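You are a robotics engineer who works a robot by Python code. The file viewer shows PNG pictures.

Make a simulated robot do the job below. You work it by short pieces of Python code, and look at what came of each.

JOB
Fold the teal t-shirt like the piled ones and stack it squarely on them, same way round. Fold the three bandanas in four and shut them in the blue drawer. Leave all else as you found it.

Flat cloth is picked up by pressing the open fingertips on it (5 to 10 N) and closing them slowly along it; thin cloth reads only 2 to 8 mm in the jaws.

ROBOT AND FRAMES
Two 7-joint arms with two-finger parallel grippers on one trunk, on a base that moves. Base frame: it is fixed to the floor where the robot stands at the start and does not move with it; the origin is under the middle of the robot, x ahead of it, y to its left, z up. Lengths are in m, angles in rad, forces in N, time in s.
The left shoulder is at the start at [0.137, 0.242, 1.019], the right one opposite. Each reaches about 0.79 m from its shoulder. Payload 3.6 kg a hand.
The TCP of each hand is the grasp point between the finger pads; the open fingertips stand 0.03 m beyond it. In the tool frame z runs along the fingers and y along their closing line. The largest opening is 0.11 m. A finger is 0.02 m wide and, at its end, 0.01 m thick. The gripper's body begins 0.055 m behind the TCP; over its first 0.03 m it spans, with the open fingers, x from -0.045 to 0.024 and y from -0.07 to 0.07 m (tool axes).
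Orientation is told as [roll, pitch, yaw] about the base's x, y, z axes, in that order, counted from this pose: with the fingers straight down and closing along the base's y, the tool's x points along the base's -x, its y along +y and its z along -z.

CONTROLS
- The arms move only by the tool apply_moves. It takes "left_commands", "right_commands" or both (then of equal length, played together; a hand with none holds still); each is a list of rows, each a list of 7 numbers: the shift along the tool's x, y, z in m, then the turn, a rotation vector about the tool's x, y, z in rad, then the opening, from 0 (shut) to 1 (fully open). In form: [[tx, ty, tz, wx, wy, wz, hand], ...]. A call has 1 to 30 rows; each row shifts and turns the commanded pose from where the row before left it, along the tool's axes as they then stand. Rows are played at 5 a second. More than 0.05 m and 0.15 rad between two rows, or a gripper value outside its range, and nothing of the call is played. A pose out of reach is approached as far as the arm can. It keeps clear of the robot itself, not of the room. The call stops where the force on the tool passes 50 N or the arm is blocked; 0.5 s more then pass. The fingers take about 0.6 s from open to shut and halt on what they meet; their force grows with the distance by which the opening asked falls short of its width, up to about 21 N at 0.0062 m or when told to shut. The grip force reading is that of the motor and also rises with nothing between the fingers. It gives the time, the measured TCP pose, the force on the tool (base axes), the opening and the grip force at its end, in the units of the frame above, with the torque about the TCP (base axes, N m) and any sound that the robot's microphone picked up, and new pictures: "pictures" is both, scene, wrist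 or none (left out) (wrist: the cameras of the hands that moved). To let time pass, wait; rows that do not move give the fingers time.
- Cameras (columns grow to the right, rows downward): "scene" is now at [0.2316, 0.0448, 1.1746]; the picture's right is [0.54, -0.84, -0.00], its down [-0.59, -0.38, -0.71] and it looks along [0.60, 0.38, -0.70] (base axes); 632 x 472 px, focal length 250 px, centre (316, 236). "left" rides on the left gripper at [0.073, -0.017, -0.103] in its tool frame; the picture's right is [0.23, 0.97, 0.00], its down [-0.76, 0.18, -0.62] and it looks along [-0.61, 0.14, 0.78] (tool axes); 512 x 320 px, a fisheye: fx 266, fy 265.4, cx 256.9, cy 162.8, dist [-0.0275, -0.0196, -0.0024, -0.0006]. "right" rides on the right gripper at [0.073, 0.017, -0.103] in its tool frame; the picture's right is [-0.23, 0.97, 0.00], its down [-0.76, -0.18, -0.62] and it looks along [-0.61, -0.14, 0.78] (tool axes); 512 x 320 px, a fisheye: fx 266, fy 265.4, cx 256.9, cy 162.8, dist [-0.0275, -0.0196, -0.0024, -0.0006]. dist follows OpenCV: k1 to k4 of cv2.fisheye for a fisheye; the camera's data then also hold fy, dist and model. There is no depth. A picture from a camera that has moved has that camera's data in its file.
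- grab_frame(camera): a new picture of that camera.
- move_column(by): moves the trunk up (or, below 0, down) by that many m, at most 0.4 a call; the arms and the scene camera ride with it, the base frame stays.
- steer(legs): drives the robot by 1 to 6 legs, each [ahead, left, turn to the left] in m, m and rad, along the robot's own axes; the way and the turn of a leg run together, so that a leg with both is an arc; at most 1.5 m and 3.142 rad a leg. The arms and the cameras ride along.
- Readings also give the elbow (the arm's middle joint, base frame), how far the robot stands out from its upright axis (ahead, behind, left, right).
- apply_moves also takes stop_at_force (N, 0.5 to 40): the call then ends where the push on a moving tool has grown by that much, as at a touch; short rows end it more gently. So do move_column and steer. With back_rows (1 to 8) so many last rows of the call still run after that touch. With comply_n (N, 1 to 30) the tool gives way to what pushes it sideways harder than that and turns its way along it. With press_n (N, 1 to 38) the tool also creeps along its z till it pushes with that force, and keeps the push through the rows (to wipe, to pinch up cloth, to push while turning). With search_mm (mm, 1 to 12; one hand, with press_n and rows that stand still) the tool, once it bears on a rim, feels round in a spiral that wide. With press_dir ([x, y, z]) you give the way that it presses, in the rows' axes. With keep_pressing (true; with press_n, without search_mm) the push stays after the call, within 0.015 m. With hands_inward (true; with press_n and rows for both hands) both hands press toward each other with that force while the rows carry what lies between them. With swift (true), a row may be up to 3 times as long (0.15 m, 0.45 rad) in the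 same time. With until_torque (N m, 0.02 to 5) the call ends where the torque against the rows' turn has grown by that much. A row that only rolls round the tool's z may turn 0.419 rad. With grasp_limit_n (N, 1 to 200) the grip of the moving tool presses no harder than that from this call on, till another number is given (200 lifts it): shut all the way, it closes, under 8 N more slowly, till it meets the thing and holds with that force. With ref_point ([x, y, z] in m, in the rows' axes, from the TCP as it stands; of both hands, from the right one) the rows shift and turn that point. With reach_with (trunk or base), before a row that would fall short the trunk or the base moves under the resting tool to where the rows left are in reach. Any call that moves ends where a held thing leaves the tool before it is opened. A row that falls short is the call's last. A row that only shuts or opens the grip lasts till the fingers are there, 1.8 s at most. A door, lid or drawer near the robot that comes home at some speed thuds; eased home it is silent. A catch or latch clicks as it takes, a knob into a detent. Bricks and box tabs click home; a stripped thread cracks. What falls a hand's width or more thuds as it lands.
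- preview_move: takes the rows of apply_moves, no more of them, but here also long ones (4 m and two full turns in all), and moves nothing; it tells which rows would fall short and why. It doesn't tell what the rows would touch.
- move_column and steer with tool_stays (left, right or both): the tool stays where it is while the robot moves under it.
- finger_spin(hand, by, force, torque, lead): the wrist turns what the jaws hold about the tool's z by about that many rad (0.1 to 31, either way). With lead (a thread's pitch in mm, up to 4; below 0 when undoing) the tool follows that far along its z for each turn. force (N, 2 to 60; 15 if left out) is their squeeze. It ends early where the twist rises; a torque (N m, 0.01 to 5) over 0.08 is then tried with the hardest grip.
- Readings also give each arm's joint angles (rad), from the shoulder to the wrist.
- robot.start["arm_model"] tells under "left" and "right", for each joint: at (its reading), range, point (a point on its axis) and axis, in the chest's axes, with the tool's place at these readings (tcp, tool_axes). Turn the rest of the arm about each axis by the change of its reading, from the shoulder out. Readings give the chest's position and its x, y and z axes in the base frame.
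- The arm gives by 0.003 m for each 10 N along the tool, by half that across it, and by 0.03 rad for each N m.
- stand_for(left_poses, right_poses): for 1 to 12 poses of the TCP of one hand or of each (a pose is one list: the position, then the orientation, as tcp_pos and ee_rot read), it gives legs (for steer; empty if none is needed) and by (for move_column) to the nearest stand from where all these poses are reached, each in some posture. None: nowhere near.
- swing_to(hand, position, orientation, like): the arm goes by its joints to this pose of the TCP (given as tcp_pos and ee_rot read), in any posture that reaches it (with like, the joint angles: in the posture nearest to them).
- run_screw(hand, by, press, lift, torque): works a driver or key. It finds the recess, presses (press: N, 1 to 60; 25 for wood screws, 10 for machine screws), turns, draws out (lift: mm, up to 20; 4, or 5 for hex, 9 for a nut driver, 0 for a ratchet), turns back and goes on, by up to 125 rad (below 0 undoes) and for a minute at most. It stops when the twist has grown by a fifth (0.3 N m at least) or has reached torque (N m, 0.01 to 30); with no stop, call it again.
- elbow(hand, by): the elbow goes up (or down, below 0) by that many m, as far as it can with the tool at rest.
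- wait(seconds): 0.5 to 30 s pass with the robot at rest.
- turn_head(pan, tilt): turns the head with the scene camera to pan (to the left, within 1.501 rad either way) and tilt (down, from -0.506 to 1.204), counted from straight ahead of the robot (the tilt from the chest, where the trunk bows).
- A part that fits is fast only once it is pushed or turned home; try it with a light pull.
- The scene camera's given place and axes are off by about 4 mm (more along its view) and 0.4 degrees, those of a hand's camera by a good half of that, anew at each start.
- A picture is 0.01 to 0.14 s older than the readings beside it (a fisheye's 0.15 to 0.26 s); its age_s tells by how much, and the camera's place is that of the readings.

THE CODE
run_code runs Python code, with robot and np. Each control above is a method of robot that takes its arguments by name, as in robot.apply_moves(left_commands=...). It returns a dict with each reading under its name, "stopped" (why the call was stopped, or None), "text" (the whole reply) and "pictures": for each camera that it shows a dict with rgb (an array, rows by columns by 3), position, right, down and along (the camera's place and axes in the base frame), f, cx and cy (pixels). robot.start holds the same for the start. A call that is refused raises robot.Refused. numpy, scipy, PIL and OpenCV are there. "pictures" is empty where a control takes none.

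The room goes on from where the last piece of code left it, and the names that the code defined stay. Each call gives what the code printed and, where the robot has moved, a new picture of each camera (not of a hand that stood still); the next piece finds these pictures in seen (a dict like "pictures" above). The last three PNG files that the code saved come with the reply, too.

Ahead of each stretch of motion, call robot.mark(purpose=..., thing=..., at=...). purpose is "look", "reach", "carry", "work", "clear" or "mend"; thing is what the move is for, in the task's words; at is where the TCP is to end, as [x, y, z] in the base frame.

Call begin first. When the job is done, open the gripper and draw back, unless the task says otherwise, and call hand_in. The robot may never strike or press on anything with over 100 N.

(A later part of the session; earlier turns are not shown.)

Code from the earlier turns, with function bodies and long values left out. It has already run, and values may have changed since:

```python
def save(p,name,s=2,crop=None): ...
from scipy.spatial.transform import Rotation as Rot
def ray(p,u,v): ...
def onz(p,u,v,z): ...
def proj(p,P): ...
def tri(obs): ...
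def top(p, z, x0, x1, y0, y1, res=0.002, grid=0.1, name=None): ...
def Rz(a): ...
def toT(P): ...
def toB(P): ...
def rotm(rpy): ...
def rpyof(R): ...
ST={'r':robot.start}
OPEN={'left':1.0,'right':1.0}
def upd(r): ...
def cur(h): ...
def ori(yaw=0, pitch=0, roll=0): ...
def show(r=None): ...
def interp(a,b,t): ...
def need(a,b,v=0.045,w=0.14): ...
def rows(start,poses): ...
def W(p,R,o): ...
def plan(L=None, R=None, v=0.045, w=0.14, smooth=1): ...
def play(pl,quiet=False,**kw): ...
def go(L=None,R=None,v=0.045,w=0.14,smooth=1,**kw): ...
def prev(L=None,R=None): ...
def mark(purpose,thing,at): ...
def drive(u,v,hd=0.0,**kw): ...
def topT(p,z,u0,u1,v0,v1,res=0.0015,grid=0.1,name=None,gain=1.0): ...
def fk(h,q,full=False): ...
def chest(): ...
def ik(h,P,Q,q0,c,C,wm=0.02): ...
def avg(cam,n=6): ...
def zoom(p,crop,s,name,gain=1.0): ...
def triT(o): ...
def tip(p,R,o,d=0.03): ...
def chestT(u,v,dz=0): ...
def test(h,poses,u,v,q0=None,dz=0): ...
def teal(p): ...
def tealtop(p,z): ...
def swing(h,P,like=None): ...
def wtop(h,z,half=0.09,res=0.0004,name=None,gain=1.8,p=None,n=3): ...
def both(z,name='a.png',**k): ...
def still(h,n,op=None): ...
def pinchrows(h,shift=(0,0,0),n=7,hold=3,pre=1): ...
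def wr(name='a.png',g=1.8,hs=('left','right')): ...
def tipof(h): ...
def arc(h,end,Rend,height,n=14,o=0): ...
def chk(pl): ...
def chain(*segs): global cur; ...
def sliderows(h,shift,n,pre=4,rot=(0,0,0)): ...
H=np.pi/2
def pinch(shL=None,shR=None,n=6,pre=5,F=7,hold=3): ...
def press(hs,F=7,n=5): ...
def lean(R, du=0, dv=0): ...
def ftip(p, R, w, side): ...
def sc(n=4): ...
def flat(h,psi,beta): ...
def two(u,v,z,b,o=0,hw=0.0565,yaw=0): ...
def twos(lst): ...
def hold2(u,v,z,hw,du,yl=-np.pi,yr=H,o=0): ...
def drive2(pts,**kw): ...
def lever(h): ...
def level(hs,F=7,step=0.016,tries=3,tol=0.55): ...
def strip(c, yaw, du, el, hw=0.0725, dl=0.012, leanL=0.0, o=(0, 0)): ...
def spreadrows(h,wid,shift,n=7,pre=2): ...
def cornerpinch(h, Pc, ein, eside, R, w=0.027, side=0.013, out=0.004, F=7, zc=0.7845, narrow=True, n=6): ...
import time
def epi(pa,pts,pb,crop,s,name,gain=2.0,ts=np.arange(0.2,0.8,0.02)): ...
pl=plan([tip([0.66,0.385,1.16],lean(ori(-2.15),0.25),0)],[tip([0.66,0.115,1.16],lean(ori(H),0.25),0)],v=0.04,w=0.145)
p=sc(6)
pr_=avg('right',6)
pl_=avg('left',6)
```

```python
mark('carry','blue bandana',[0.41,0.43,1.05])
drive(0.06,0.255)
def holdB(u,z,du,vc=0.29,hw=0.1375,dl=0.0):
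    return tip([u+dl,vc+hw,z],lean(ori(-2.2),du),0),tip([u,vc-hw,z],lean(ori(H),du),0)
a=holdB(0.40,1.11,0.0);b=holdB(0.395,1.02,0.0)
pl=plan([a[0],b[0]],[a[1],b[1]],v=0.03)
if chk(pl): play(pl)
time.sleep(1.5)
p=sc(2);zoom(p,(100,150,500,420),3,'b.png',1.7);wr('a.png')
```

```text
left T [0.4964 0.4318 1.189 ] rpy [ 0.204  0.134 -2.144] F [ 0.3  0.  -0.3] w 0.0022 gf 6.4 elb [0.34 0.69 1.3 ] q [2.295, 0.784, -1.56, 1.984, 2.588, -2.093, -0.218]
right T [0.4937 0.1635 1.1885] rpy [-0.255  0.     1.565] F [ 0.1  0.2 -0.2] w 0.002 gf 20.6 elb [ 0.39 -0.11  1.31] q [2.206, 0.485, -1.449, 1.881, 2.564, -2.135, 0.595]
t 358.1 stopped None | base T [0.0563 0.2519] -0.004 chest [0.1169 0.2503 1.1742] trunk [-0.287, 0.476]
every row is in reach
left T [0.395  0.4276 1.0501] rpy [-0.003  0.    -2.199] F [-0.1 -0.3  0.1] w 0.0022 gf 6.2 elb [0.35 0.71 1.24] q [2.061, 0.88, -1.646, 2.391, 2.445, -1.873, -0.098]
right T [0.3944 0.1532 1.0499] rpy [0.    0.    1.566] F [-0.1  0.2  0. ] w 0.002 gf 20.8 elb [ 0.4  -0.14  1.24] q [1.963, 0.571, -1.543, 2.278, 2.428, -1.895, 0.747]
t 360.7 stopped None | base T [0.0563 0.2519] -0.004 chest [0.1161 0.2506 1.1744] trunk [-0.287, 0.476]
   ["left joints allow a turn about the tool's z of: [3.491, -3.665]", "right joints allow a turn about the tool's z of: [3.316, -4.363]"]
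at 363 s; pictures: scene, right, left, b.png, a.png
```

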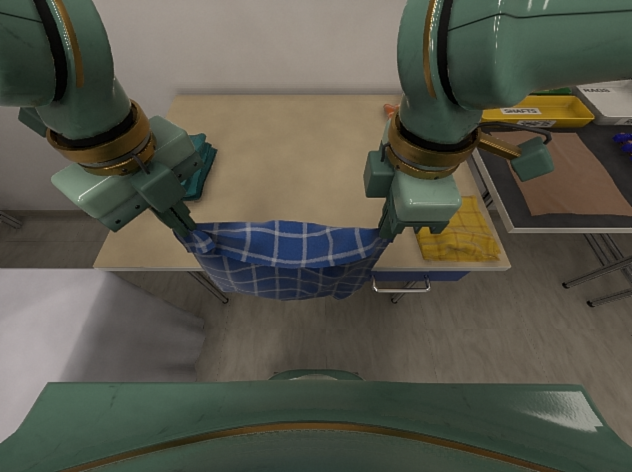

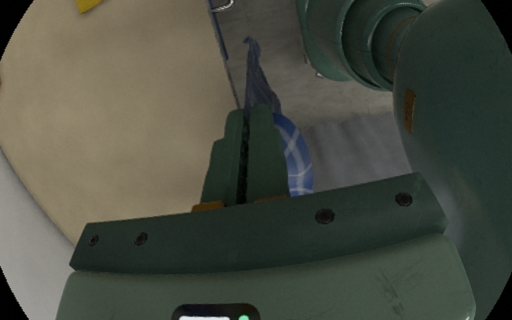

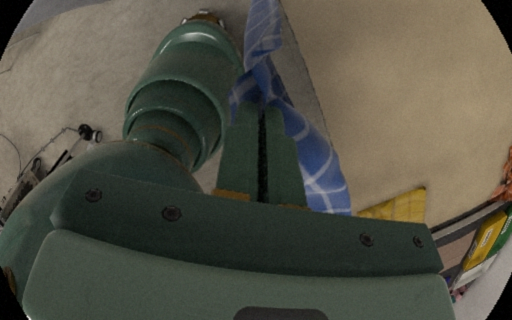

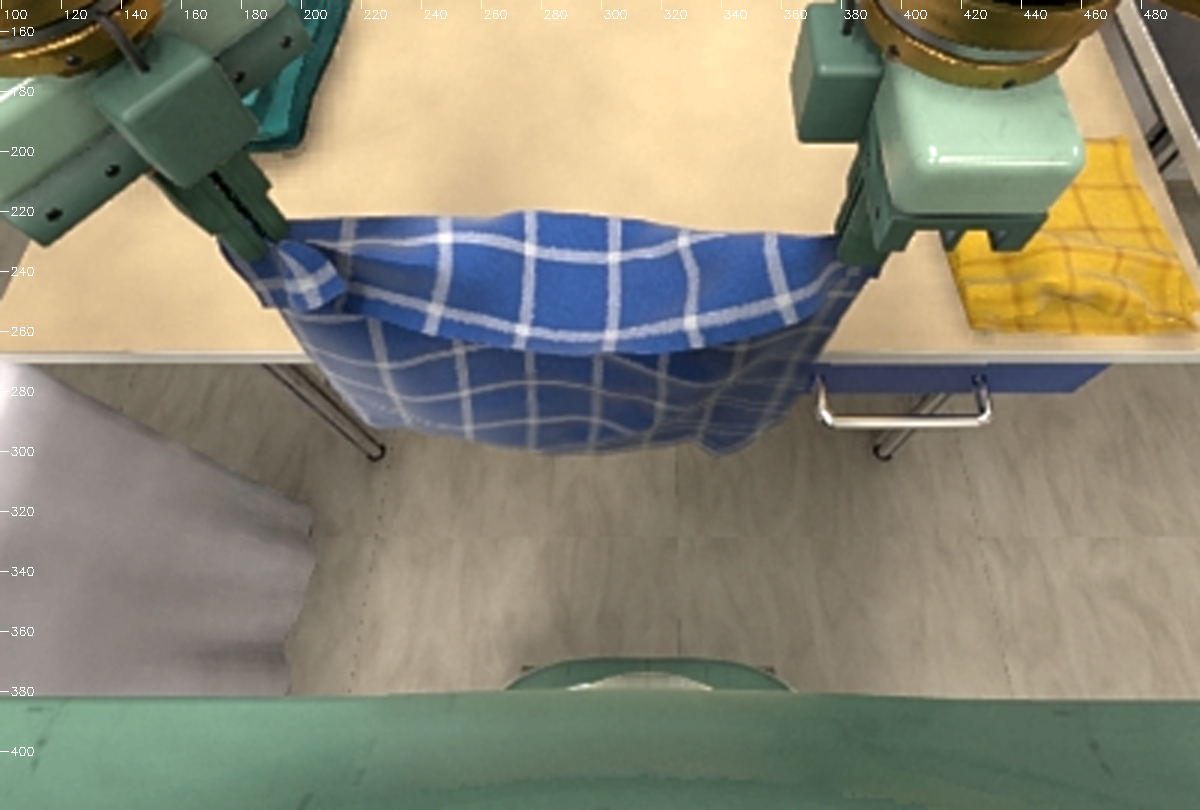

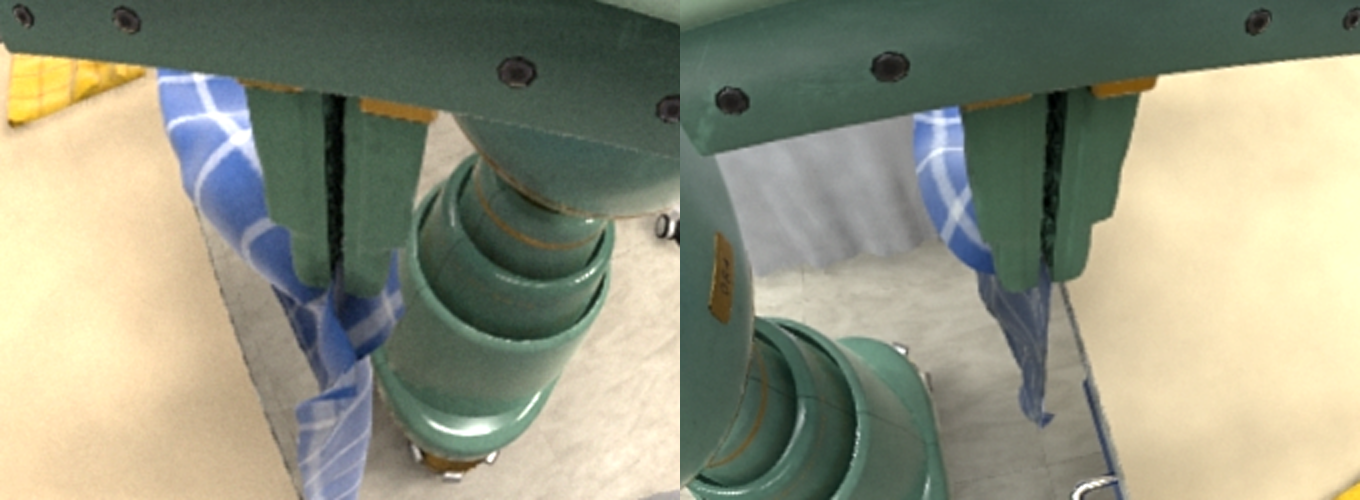

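```python
ws=[holdB(0.47,0.975,0.05),holdB(0.57,0.92,0.1),holdB(0.675,0.888,0.2)]
pl=plan([w[0] for w in ws],[w[1] for w in ws],v=0.025)
mark('work','blue bandana',[0.67,0.43,0.917])
if chk(pl): play(pl)
p=sc(4);topT(p,0.782,0.38,0.85,0.03,0.55,0.0005,0.05,'b.png',1.5);wr('a.png')
```

```text
every row is in reach
left T [0.6697 0.4274 0.9182] rpy [ 0.166  0.117 -2.19 ] F [ 0.1  0.1 -0.2] w 0.0022 gf 6.0 elb [0.42 0.62 1.13] q [1.58, 0.529, -1.539, 1.367, 1.787, -1.634, -0.845]
right T [0.6692 0.1535 0.9173] rpy [-0.199  0.002  1.578] F [0.  0.1 0.1] w 0.002 gf 21.0 elb [ 0.43 -0.06  1.11] q [1.518, 0.305, -1.435, 1.248, 1.735, -1.749, -0.106]
t 366.1 stopped None | base T [0.0563 0.2519] -0.004 chest [0.1166 0.2504 1.1736] trunk [-0.287, 0.476]
   ["left joints allow a turn about the tool's z of: [2.094, -4.189]", "right joints allow a turn about the tool's z of: [3.142, -2.793]"]
at 366 s; pictures: scene, right, left, b.png, a.png
```

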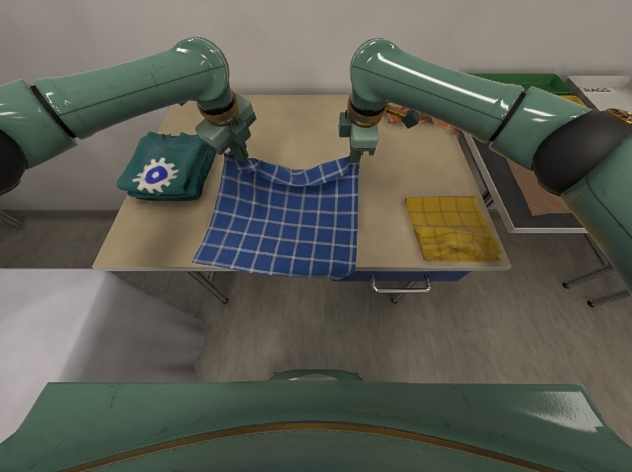

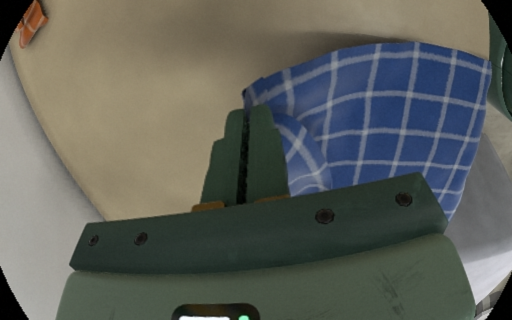

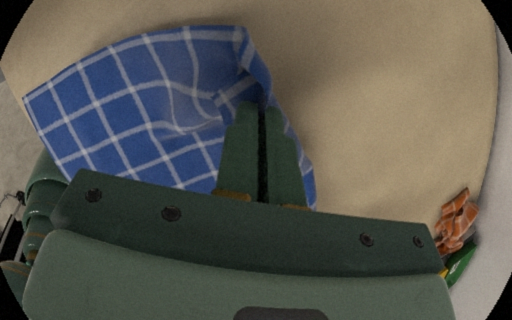

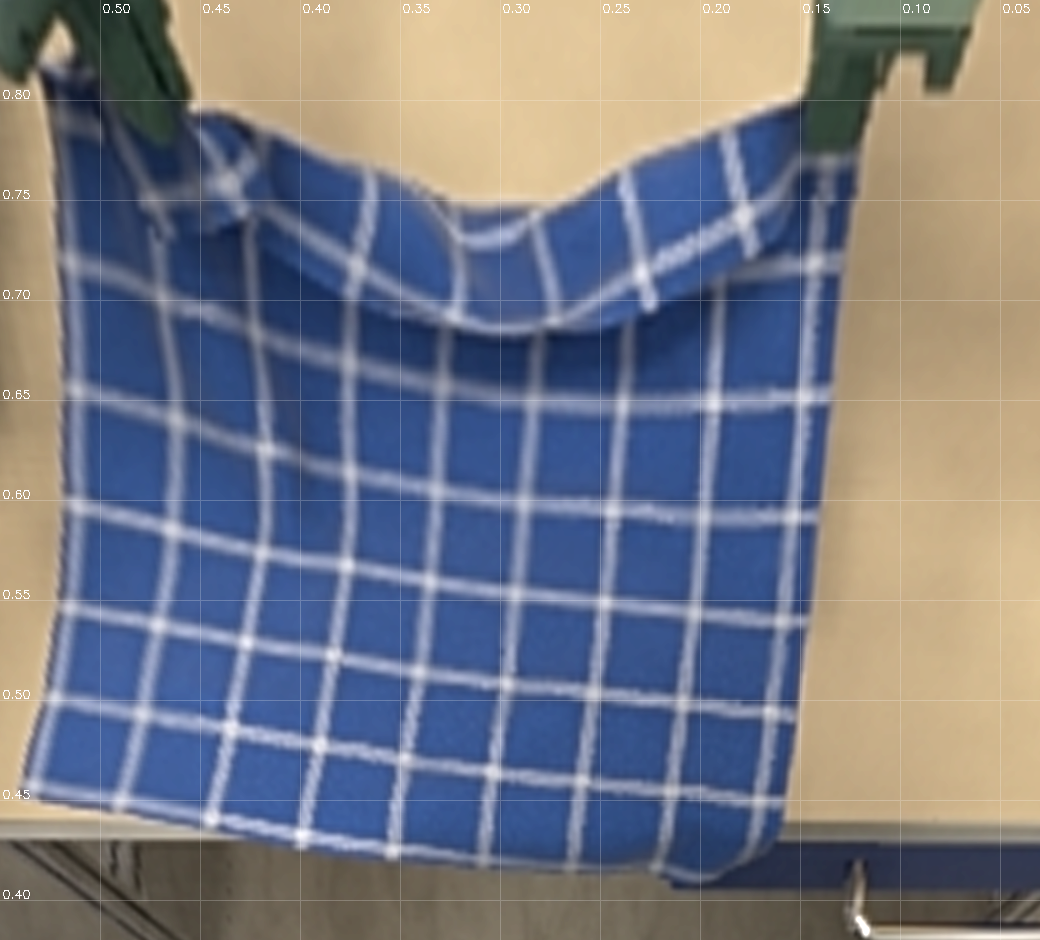

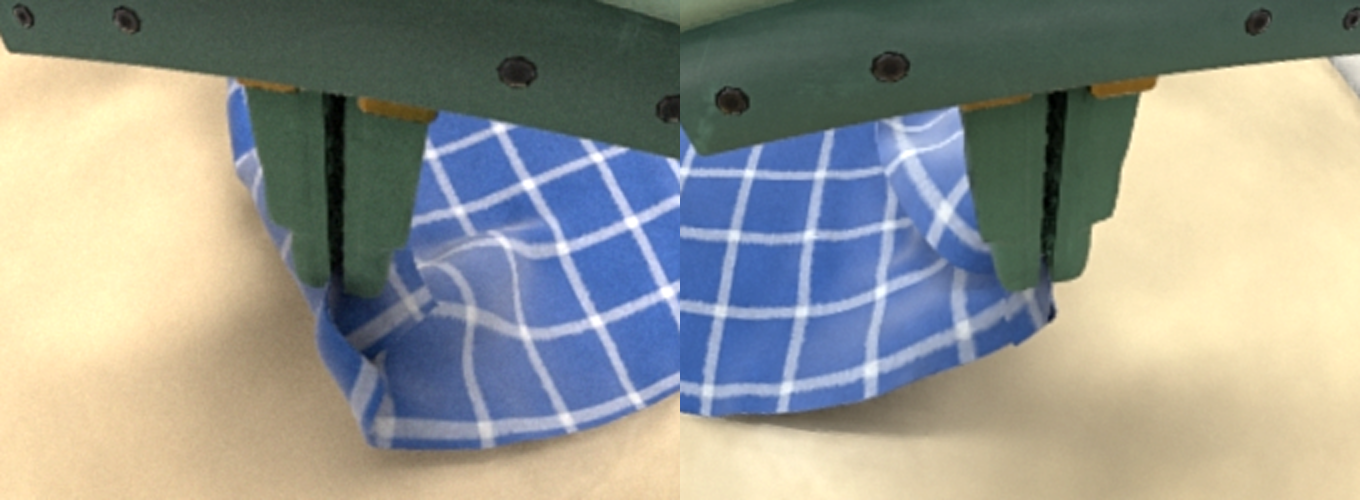

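```python
L=[tip([0.706,0.458,0.885],lean(ori(-2.2),0.25),0)];Rr=[tip([0.742,0.163,0.885],lean(ori(H),0.35),0)]
pl=plan(L,Rr,v=0.015)
mark('work','blue bandana',[0.70,0.458,0.914])
if chk(pl): play(pl)
p=sc(4);topT(p,0.782,0.38,0.90,0.03,0.58,0.0005,0.05,'b.png',1.5);wr('a.png')
```

```text
every row is in reach
left T [0.6982 0.4576 0.9138] rpy [ 0.203  0.142 -2.186] F [ 0.1 -0.2  0.4] w 0.0022 gf 6.3 elb [0.42 0.63 1.12] q [1.553, 0.538, -1.501, 1.253, 1.731, -1.569, -0.991]
right T [0.7313 0.1628 0.9134] rpy [-0.354  0.002  1.568] F [ 0.1  0.1 -0.2] w 0.002 gf 21.3 elb [ 0.44 -0.02  1.11] q [1.506, 0.176, -1.405, 0.976, 1.515, -1.55, -0.295]
t 367.8 stopped None | base T [0.0563 0.252 ] -0.004 chest [0.1166 0.2503 1.1735] trunk [-0.287, 0.476]
   ["left joints allow a turn about the tool's z of: [1.92, -4.014]", "right joints allow a turn about the tool's z of: [3.316, -2.618]"]
at 368 s; pictures: scene, right, left, b.png, a.png
```

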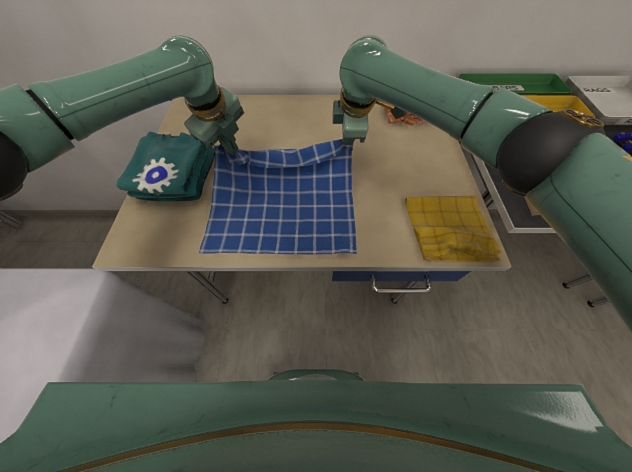

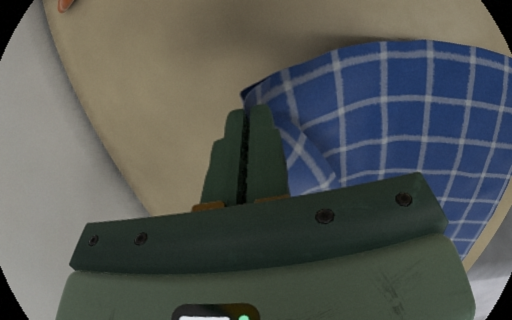

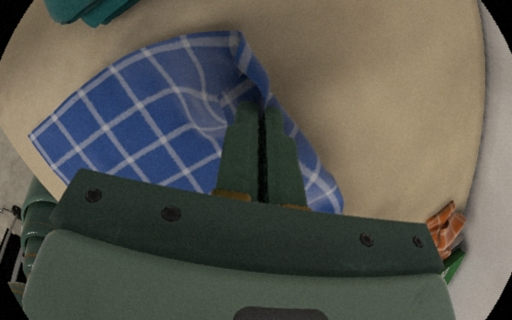

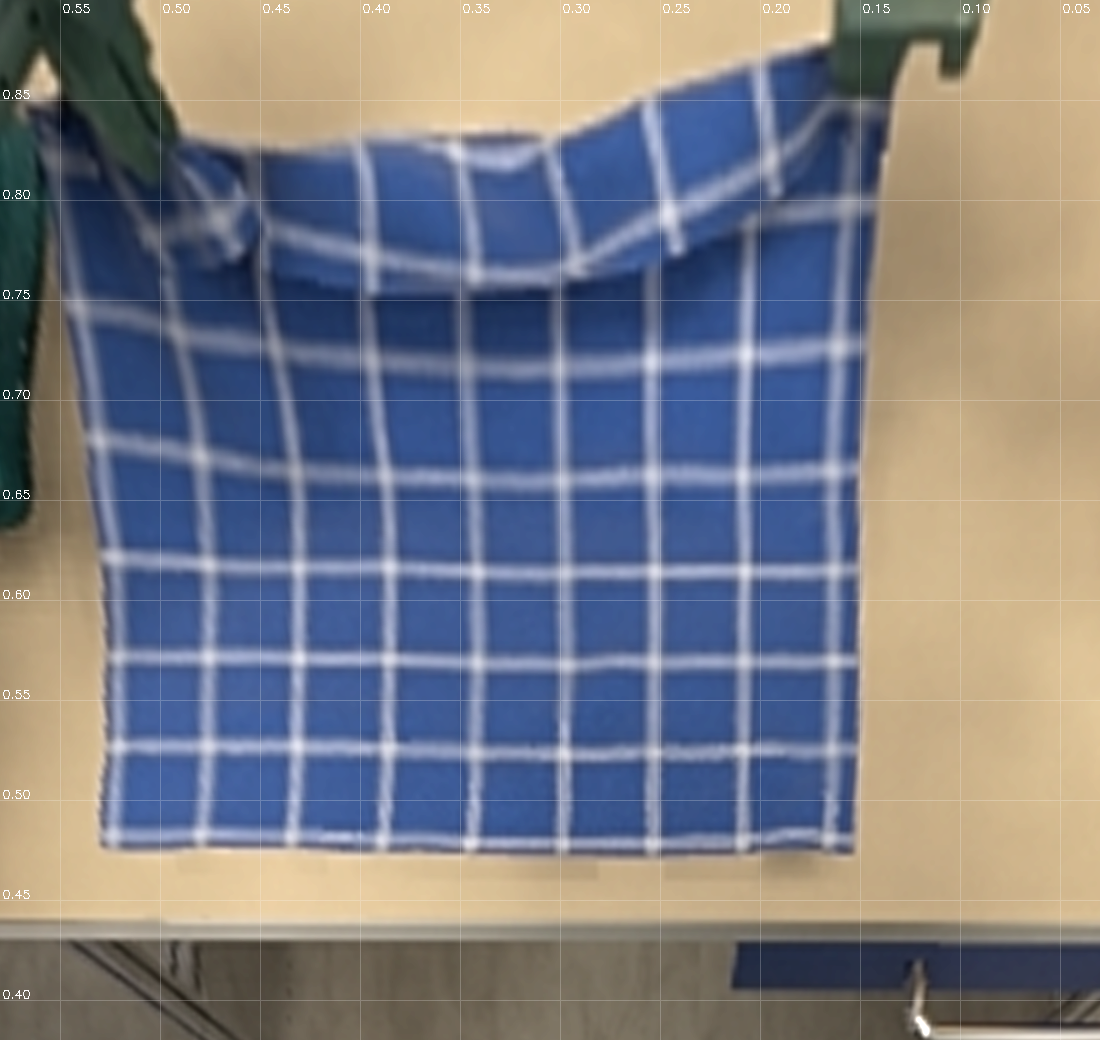

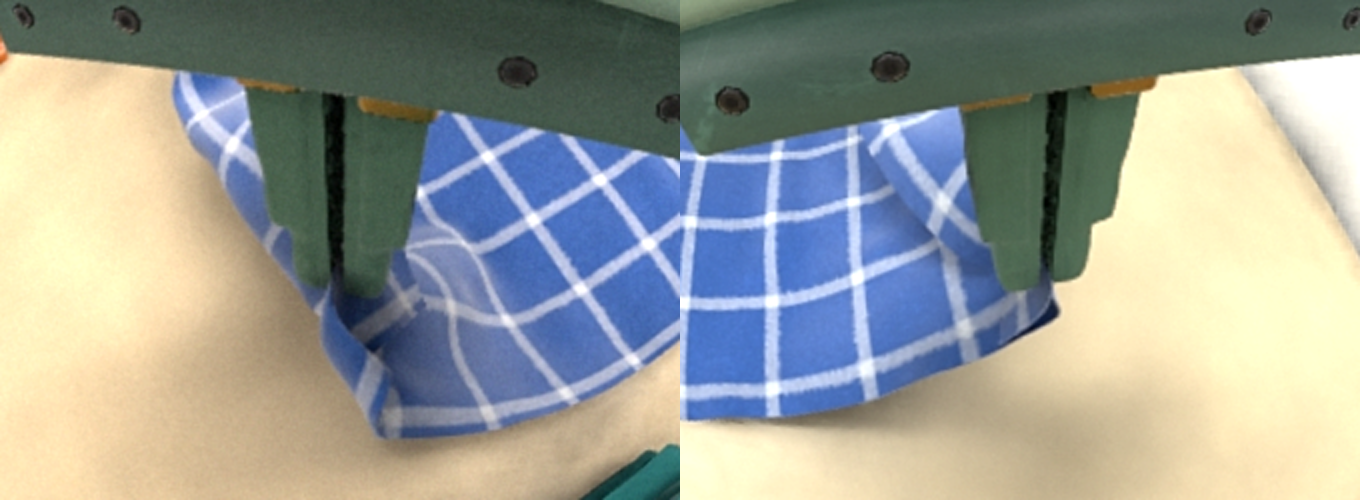

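```python
def hb(uL,uR,z,du): return tip([uL,0.468,z],lean(ori(-2.2),du),0),tip([uR,0.166,z],lean(ori(H),du),0)
ws=[hb(0.655,0.665,0.885,0.1),hb(0.595,0.585,0.862,-0.15),hb(0.545,0.527,0.82,-0.35)]
pl=plan([w[0] for w in ws],[w[1] for w in ws],v=0.022)
mark('work','blue bandana',[0.555,0.468,0.848])
if chk(pl): play(pl)
p=sc(4);topT(p,0.782,0.40,0.75,0.08,0.58,0.0005,0.05,'b.png',1.5);wr('a.png');both(0.782,'c.png')
```

```text
every row is in reach
left T [0.5549 0.4693 0.8482] rpy [-0.286 -0.201 -2.165] F [ 0.1  0.3 -0.1] w 0.0022 gf 6.3 elb [0.4  0.64 1.1 ] q [1.492, 0.604, -1.658, 1.354, 2.276, -1.902, -0.833]
right T [0.5366 0.1663 0.8492] rpy [ 0.358 -0.003  1.57 ] F [0.2 0.4 0.1] w 0.002 gf 21.1 elb [ 0.42 -0.06  1.07] q [1.393, 0.302, -1.51, 1.293, 2.239, -2.011, 0.084]
t 370.5 stopped None | base T [0.0563 0.2519] -0.004 chest [0.1162 0.2506 1.1748] trunk [-0.287, 0.476]
   ["left joints allow a turn about the tool's z of: [2.618, -4.189]", "right joints allow a turn about the tool's z of: [3.491, -3.491]"]
at 371 s; pictures: scene, right, left, b.png, a.png, c.png
```

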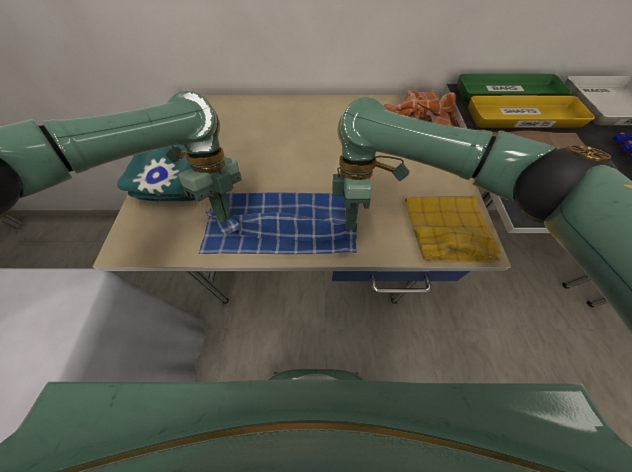

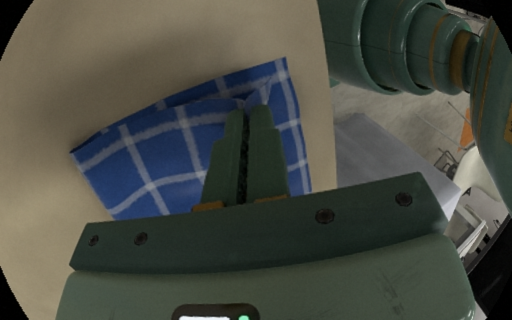

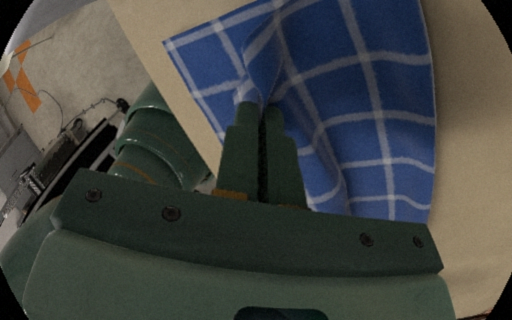

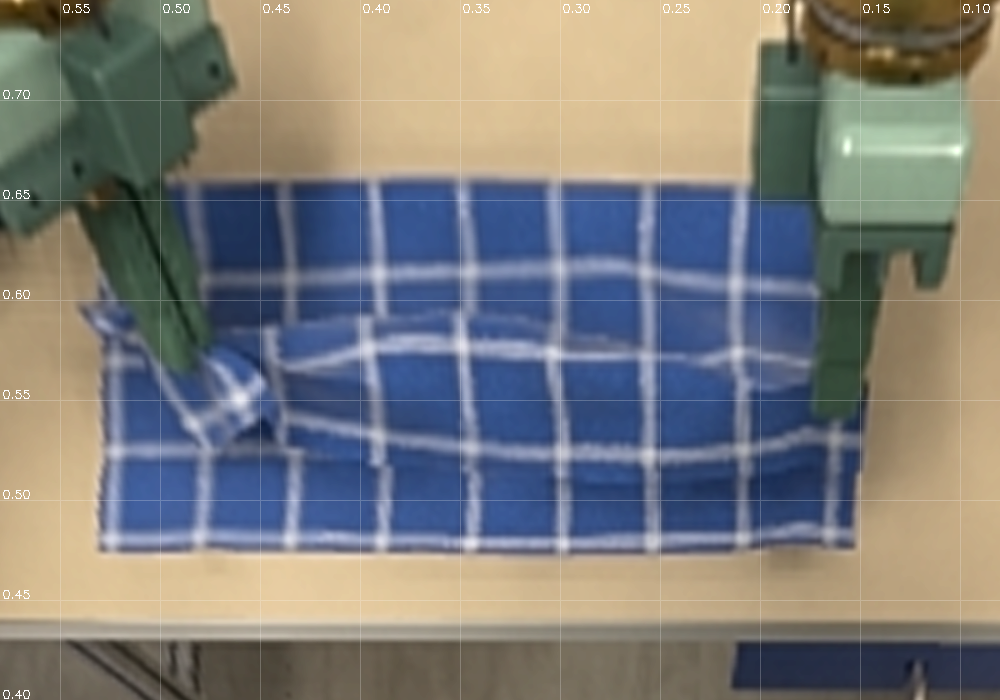

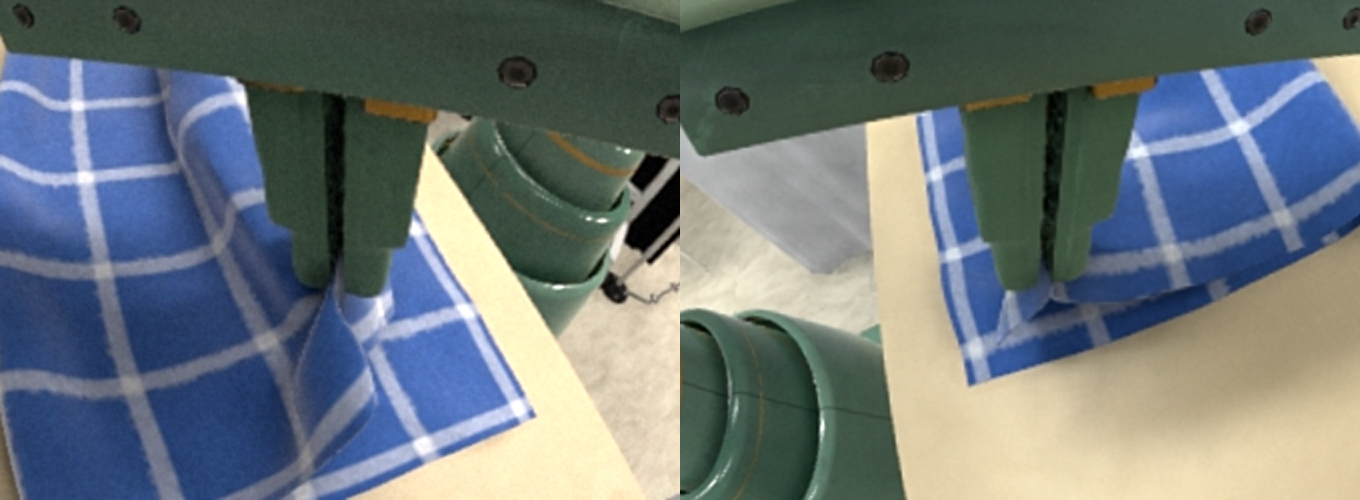

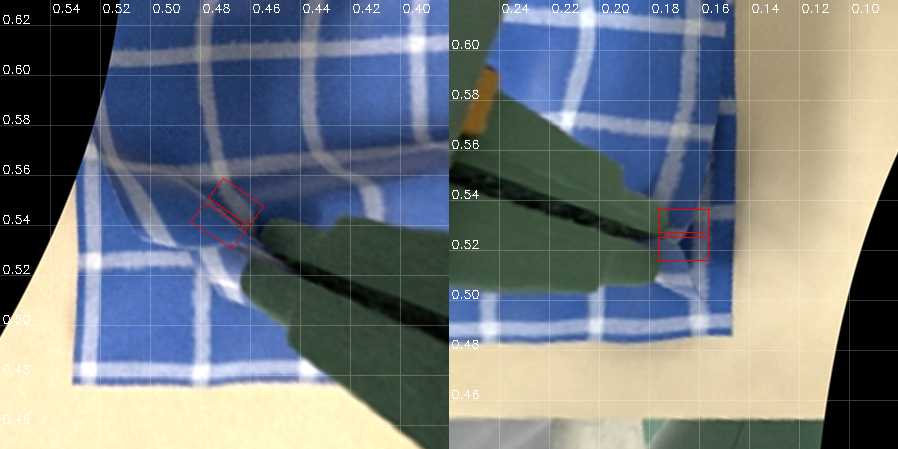

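```python
mark('work','blue bandana',[0.541,0.477,0.812])
go([tip([0.538,0.476,0.80],lean(ori(-2.2),-0.1),0),tip([0.541,0.477,0.7845],ori(-2.2),0)],[tip([0.527,0.165,0.80],lean(ori(H),-0.1),0),tip([0.531,0.165,0.7845],ori(H),0)],v=0.012,quiet=True)
r=press(['left','right'],3,4)
yl=cur('left')[1][:,1];print(yl)
wl,wr_=0.066,0.034
r=upd(robot.apply_moves(left_commands=spreadrows('left',wl,-yl*wl/2,n=10,pre=0),right_commands=spreadrows('right',wr_,(-wr_/2,0,0),n=10,pre=0),press_n=3.5))
OPEN['left']=wl/0.11;OPEN['right']=wr_/0.11;show()
p=sc(4);topT(p,0.782,0.40,0.75,0.08,0.58,0.0005,0.05,'b.png',1.5);wr('a.png');both(0.782,'c.png')
```

```text
{'left': (array([0.5417, 0.4764, 0.7812]), 2.8), 'right': (array([0.5316, 0.165 , 0.7818]), 1.9)}
[ 0.8055 -0.5925  0.    ]
left T [0.5148 0.4948 0.8112] rpy [-0.004  0.002 -2.202] F [ 1.3 -1.6  4.2] w 0.0652 gf 0.1 elb [0.34 0.71 1.09] q [1.347, 0.873, -1.623, 1.819, 1.696, -1.555, -0.744]
right T [0.5146 0.165  0.8117] rpy [-0.002 -0.005  1.572] F [0.8 1.2 4.7] w 0.0335 gf 0.1 elb [ 0.4  -0.1   1.04] q [1.276, 0.438, -1.529, 1.682, 1.688, -1.759, 0.225]
t 376.1 stopped None | base T [0.0563 0.2519] -0.004 chest [0.1157 0.2503 1.1748] trunk [-0.287, 0.476]
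   ["left joints allow a turn about the tool's z of: [2.269, -3.665]", "right joints allow a turn about the tool's z of: [2.793, -3.142]"]
at 376 s; pictures: scene, right, left, b.png, a.png, c.png
```

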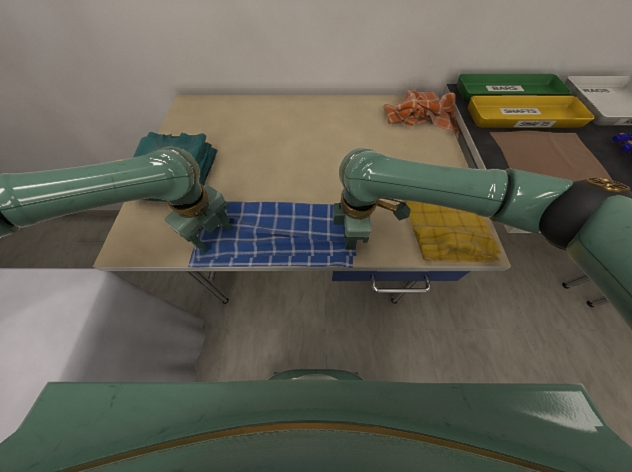

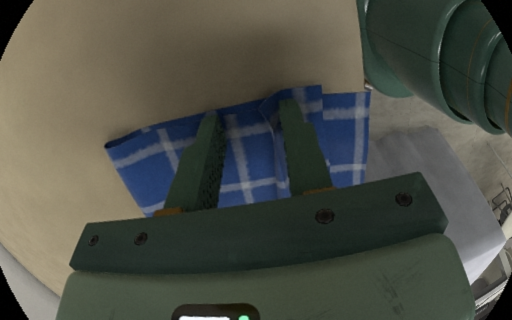

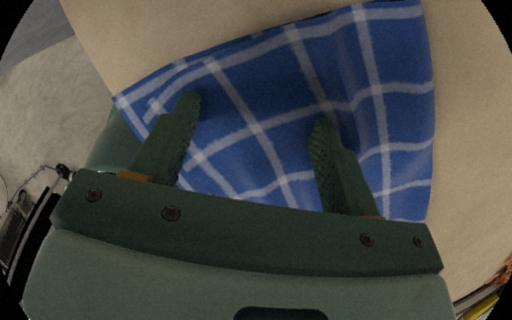

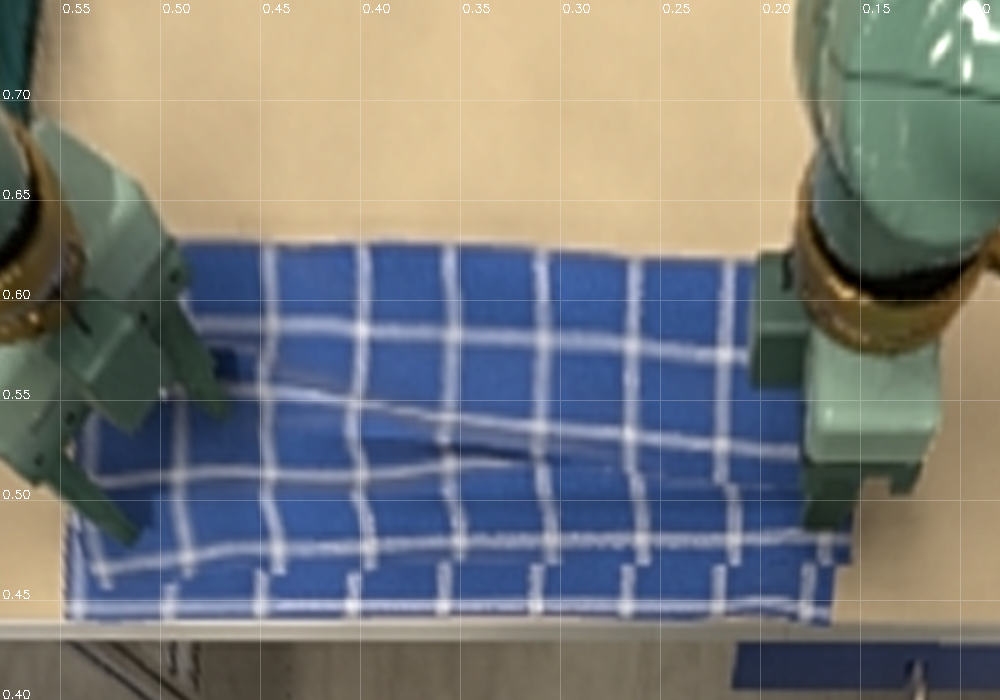

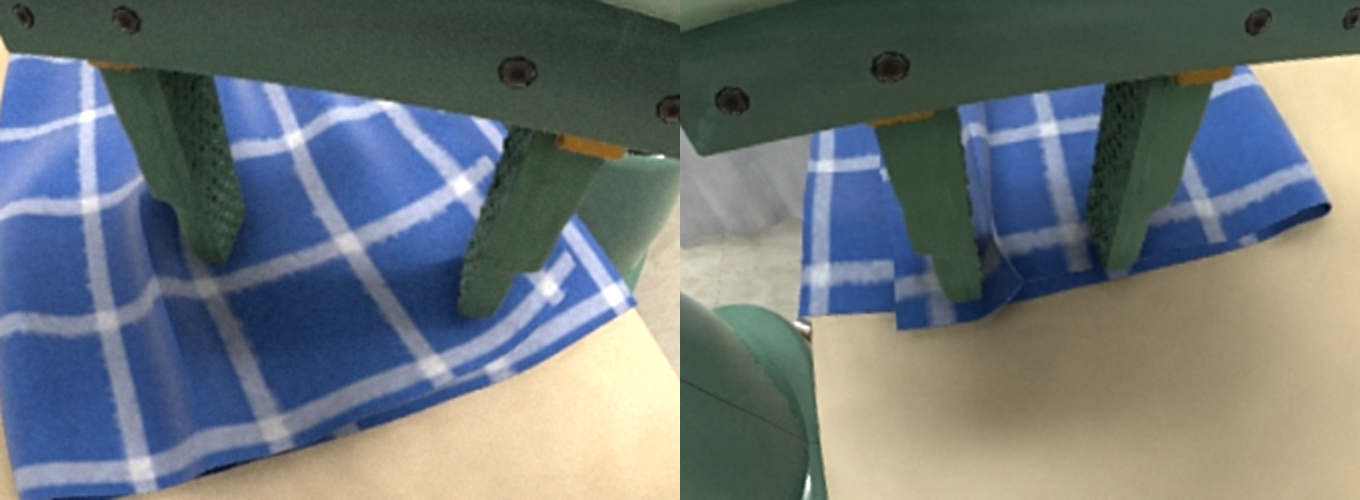

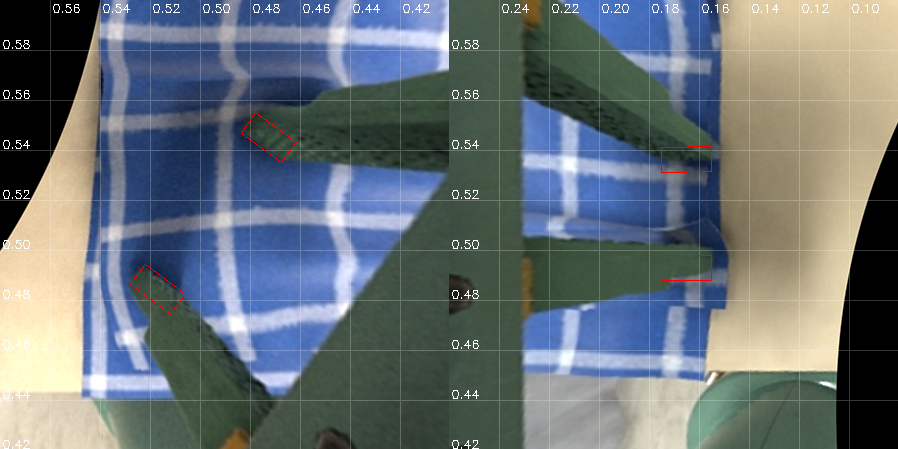

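```python
print({h:(lever(h),ST['r'][h+'_force'],ST['r'][h+'_torque']) for h in('left','right')})
print(cur('left')[1][:,1],cur('right')[1][:,1])
wtop('right',0.782,half=0.07,res=0.0002,name='a.png');wtop('left',0.782,half=0.11,res=0.0003,name='b.png')
```

```text
{'left': ((-1.1722455724866883, array([-0.5901, -0.8073,  0.    ])), [1.6, -1.3, 4.2], [0.04, 0.12, 0.0]), 'right': ((1.0717433189412595, array([-0.0012,  1.    ,  0.    ])), [0.5, 1.3, 4.7], [-0.04, 0.08, 0.01])}
[ 0.8073 -0.5901 -0.004 ] [-1.     -0.0012 -0.002 ]
at 376 s; pictures: a.png, b.png
```

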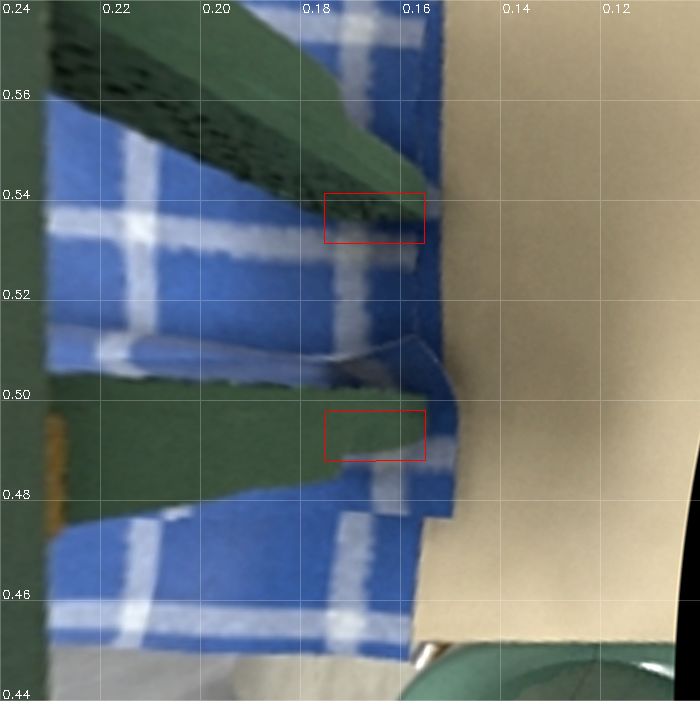

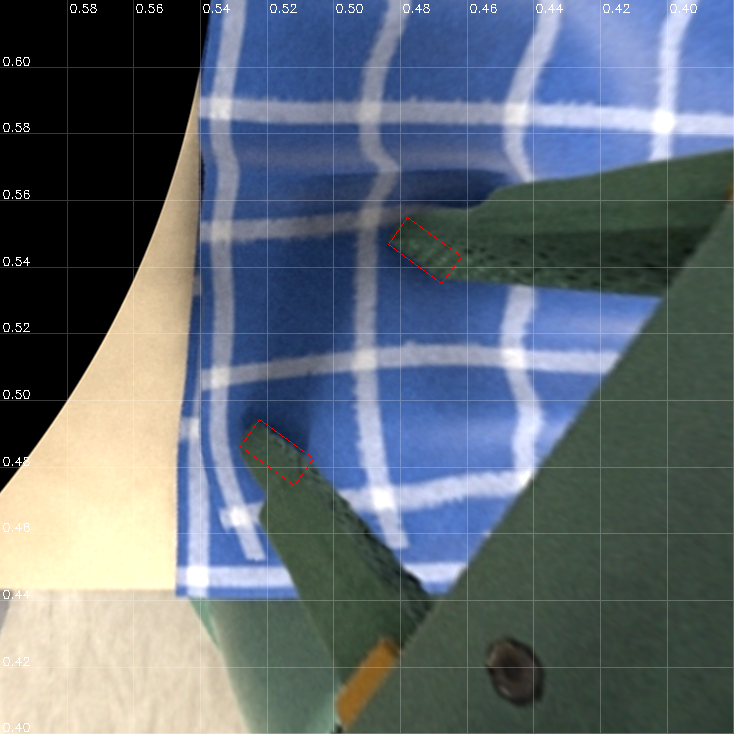

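```python
def fingers(h):
    P,R,o=cur(h);t=tipof(h);w=ST['r'][h+'_width'];y=R[:,1]
    return t+y*(w/2+0.005),t-y*(w/2+0.005)
def spread2(h,dplus,dminus,n=8):
    # move the +y finger by dplus and the -y finger by dminus (table frame, xy)
    P,R,o=cur(h);A0,B0=fingers(h);ps=[];d0=A0-B0;a0=np.arctan2(d0[1],d0[0])
    for i in range(1,n+1):
        s=i/n;A=A0+np.array([*dplus,0])*s;B=B0+np.array([*dminus,0])*s;d=A-B
        da=(np.arctan2(d[1],d[0])-a0+np.pi)%(2*np.pi)-np.pi
        ps.append(tip((A+B)/2,Rz(da)@R,(np.linalg.norm(d)-0.01)/0.11))
    return rows((P,R,o),ps)+[[0,0,0,0,0,0,ps[-1][2]]],ps[-1][2]
def level2(tg,F=6,tries=4,tol=0.35):
    for k in range(tries+1):
        lv={h:lever(h) for h in tg};print('levers',{h:round(x[0],2) for h,x in lv.items()},{h:ST['r'][h+'_force'][2] for h in tg})
        if all(abs(lv[h][0]-tg[h])<tol for h in tg) or k==tries: return
        kw={}
        for h,(l,ax) in lv.items():
            e=l-tg[h];P,R,o=cur(h);gain=0.0006/(ST['r'][h+'_width']+0.01)
            a=np.clip(e*gain*(1.5 if abs(l)>0.9 else 1),-0.025,0.025) if abs(e)>=tol else 0
            kw[h+'_commands']=rows((P,R,o),[tip(tipof(h),Rot.from_rotvec(ax*a).as_matrix()@R,o)])+still(h,2)
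        upd(robot.apply_moves(press_n=F,**kw))
mark('mend','blue bandana',[0.54,0.467,0.812])
Rl=ori(-H-0.2);wl=0.088;R0=cur('left')[1]
go([tip(tipof('left')+[0,0,0.014],R0,OPEN['left']),tip([0.538,0.468,0.802],Rl,wl/0.11),tip([0.538,0.468,0.7835],Rl,wl/0.11)],None,v=0.012,quiet=True)
r=press(['left','right'],6,4)
level2({'left':0.2,'right':-0.2},6)
both(0.782,'c.png')
```

```text
{'left': (array([0.5379, 0.4689, 0.7813]), 6.5), 'right': (array([0.5149, 0.1652, 0.7816]), 7.0)}
levers {'left': -0.67, 'right': 1.01} {'left': 6.5, 'right': 7.0}
levers {'left': -0.27, 'right': -0.21} {'left': 4.7, 'right': 7.2}
levers {'left': -0.17, 'right': -0.17} {'left': 4.8, 'right': 7.5}
levers {'left': -0.5, 'right': 0.3} {'left': 6.1, 'right': 4.6}
levers {'left': 0.76, 'right': -0.57} {'left': 4.8, 'right': 7.4}
at 382 s; pictures: scene, left, c.png
```

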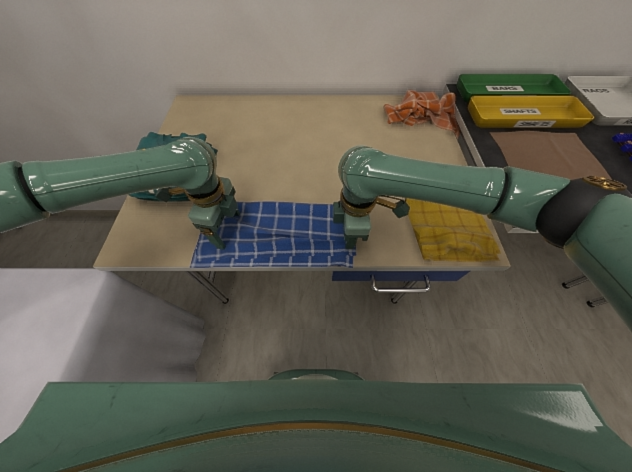

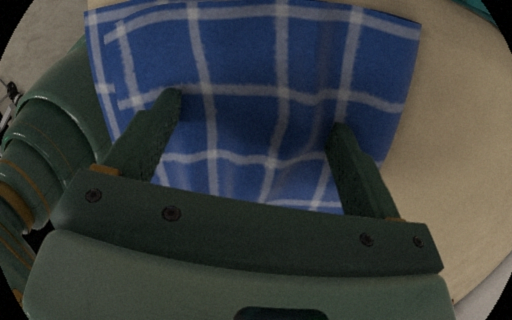

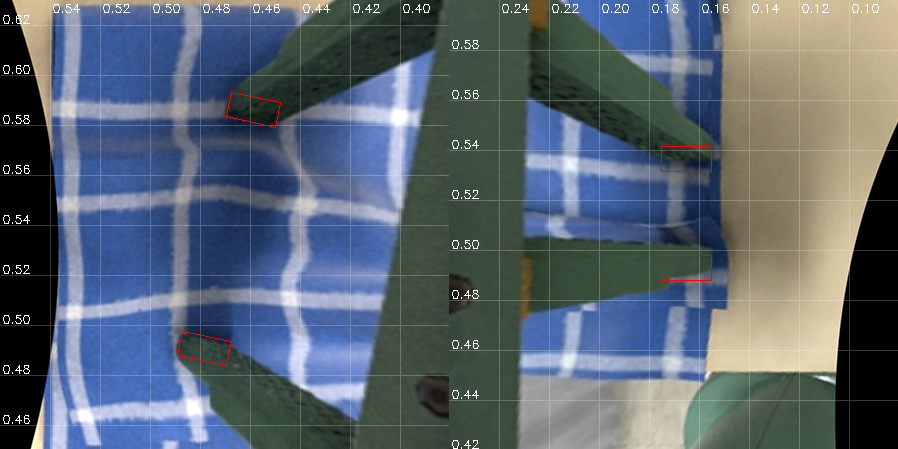

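```python
mark('work','blue bandana',[0.531,0.471,0.812])
a,oa=spread2('left',(0,0),(-0.014,0.006));b,ob=spread2('right',(-0.028,0.006),(0,0))
r=upd(robot.apply_moves(left_commands=a,right_commands=b,press_n=6));OPEN['left']=oa;OPEN['right']=ob;show()
print({h:lever(h)[0] for h in('left','right')})
p=sc(4);topT(p,0.782,0.40,0.75,0.08,0.58,0.0005,0.05,'b.png',1.5);wr('a.png');both(0.782,'c.png')
```

```text
left T [0.5325 0.471  0.811 ] rpy [-0.005  0.    -1.799] F [-0.1 -0.3  7. ] w 0.1028 gf 0.0 elb [0.36 0.69 1.08] q [1.368, 0.78, -1.63, 1.735, 1.721, -1.564, -0.33]
right T [0.5018 0.1675 0.8114] rpy [ 0.021 -0.002  1.493] F [1.3 0.7 5.8] w 0.0624 gf 0.5 elb [ 0.4  -0.1   1.04] q [1.279, 0.44, -1.545, 1.709, 1.712, -1.768, 0.337]
t 384.5 stopped None | base T [0.0563 0.2519] -0.004 chest [0.1155 0.2504 1.1748] trunk [-0.288, 0.475]
   ["left joints allow a turn about the tool's z of: [2.618, -3.316]", "right joints allow a turn about the tool's z of: [2.618, -3.316]"]
{'left': 0.5334345304480536, 'right': -0.8963606224944775}
at 385 s; pictures: scene, right, left, b.png, a.png, c.png
```

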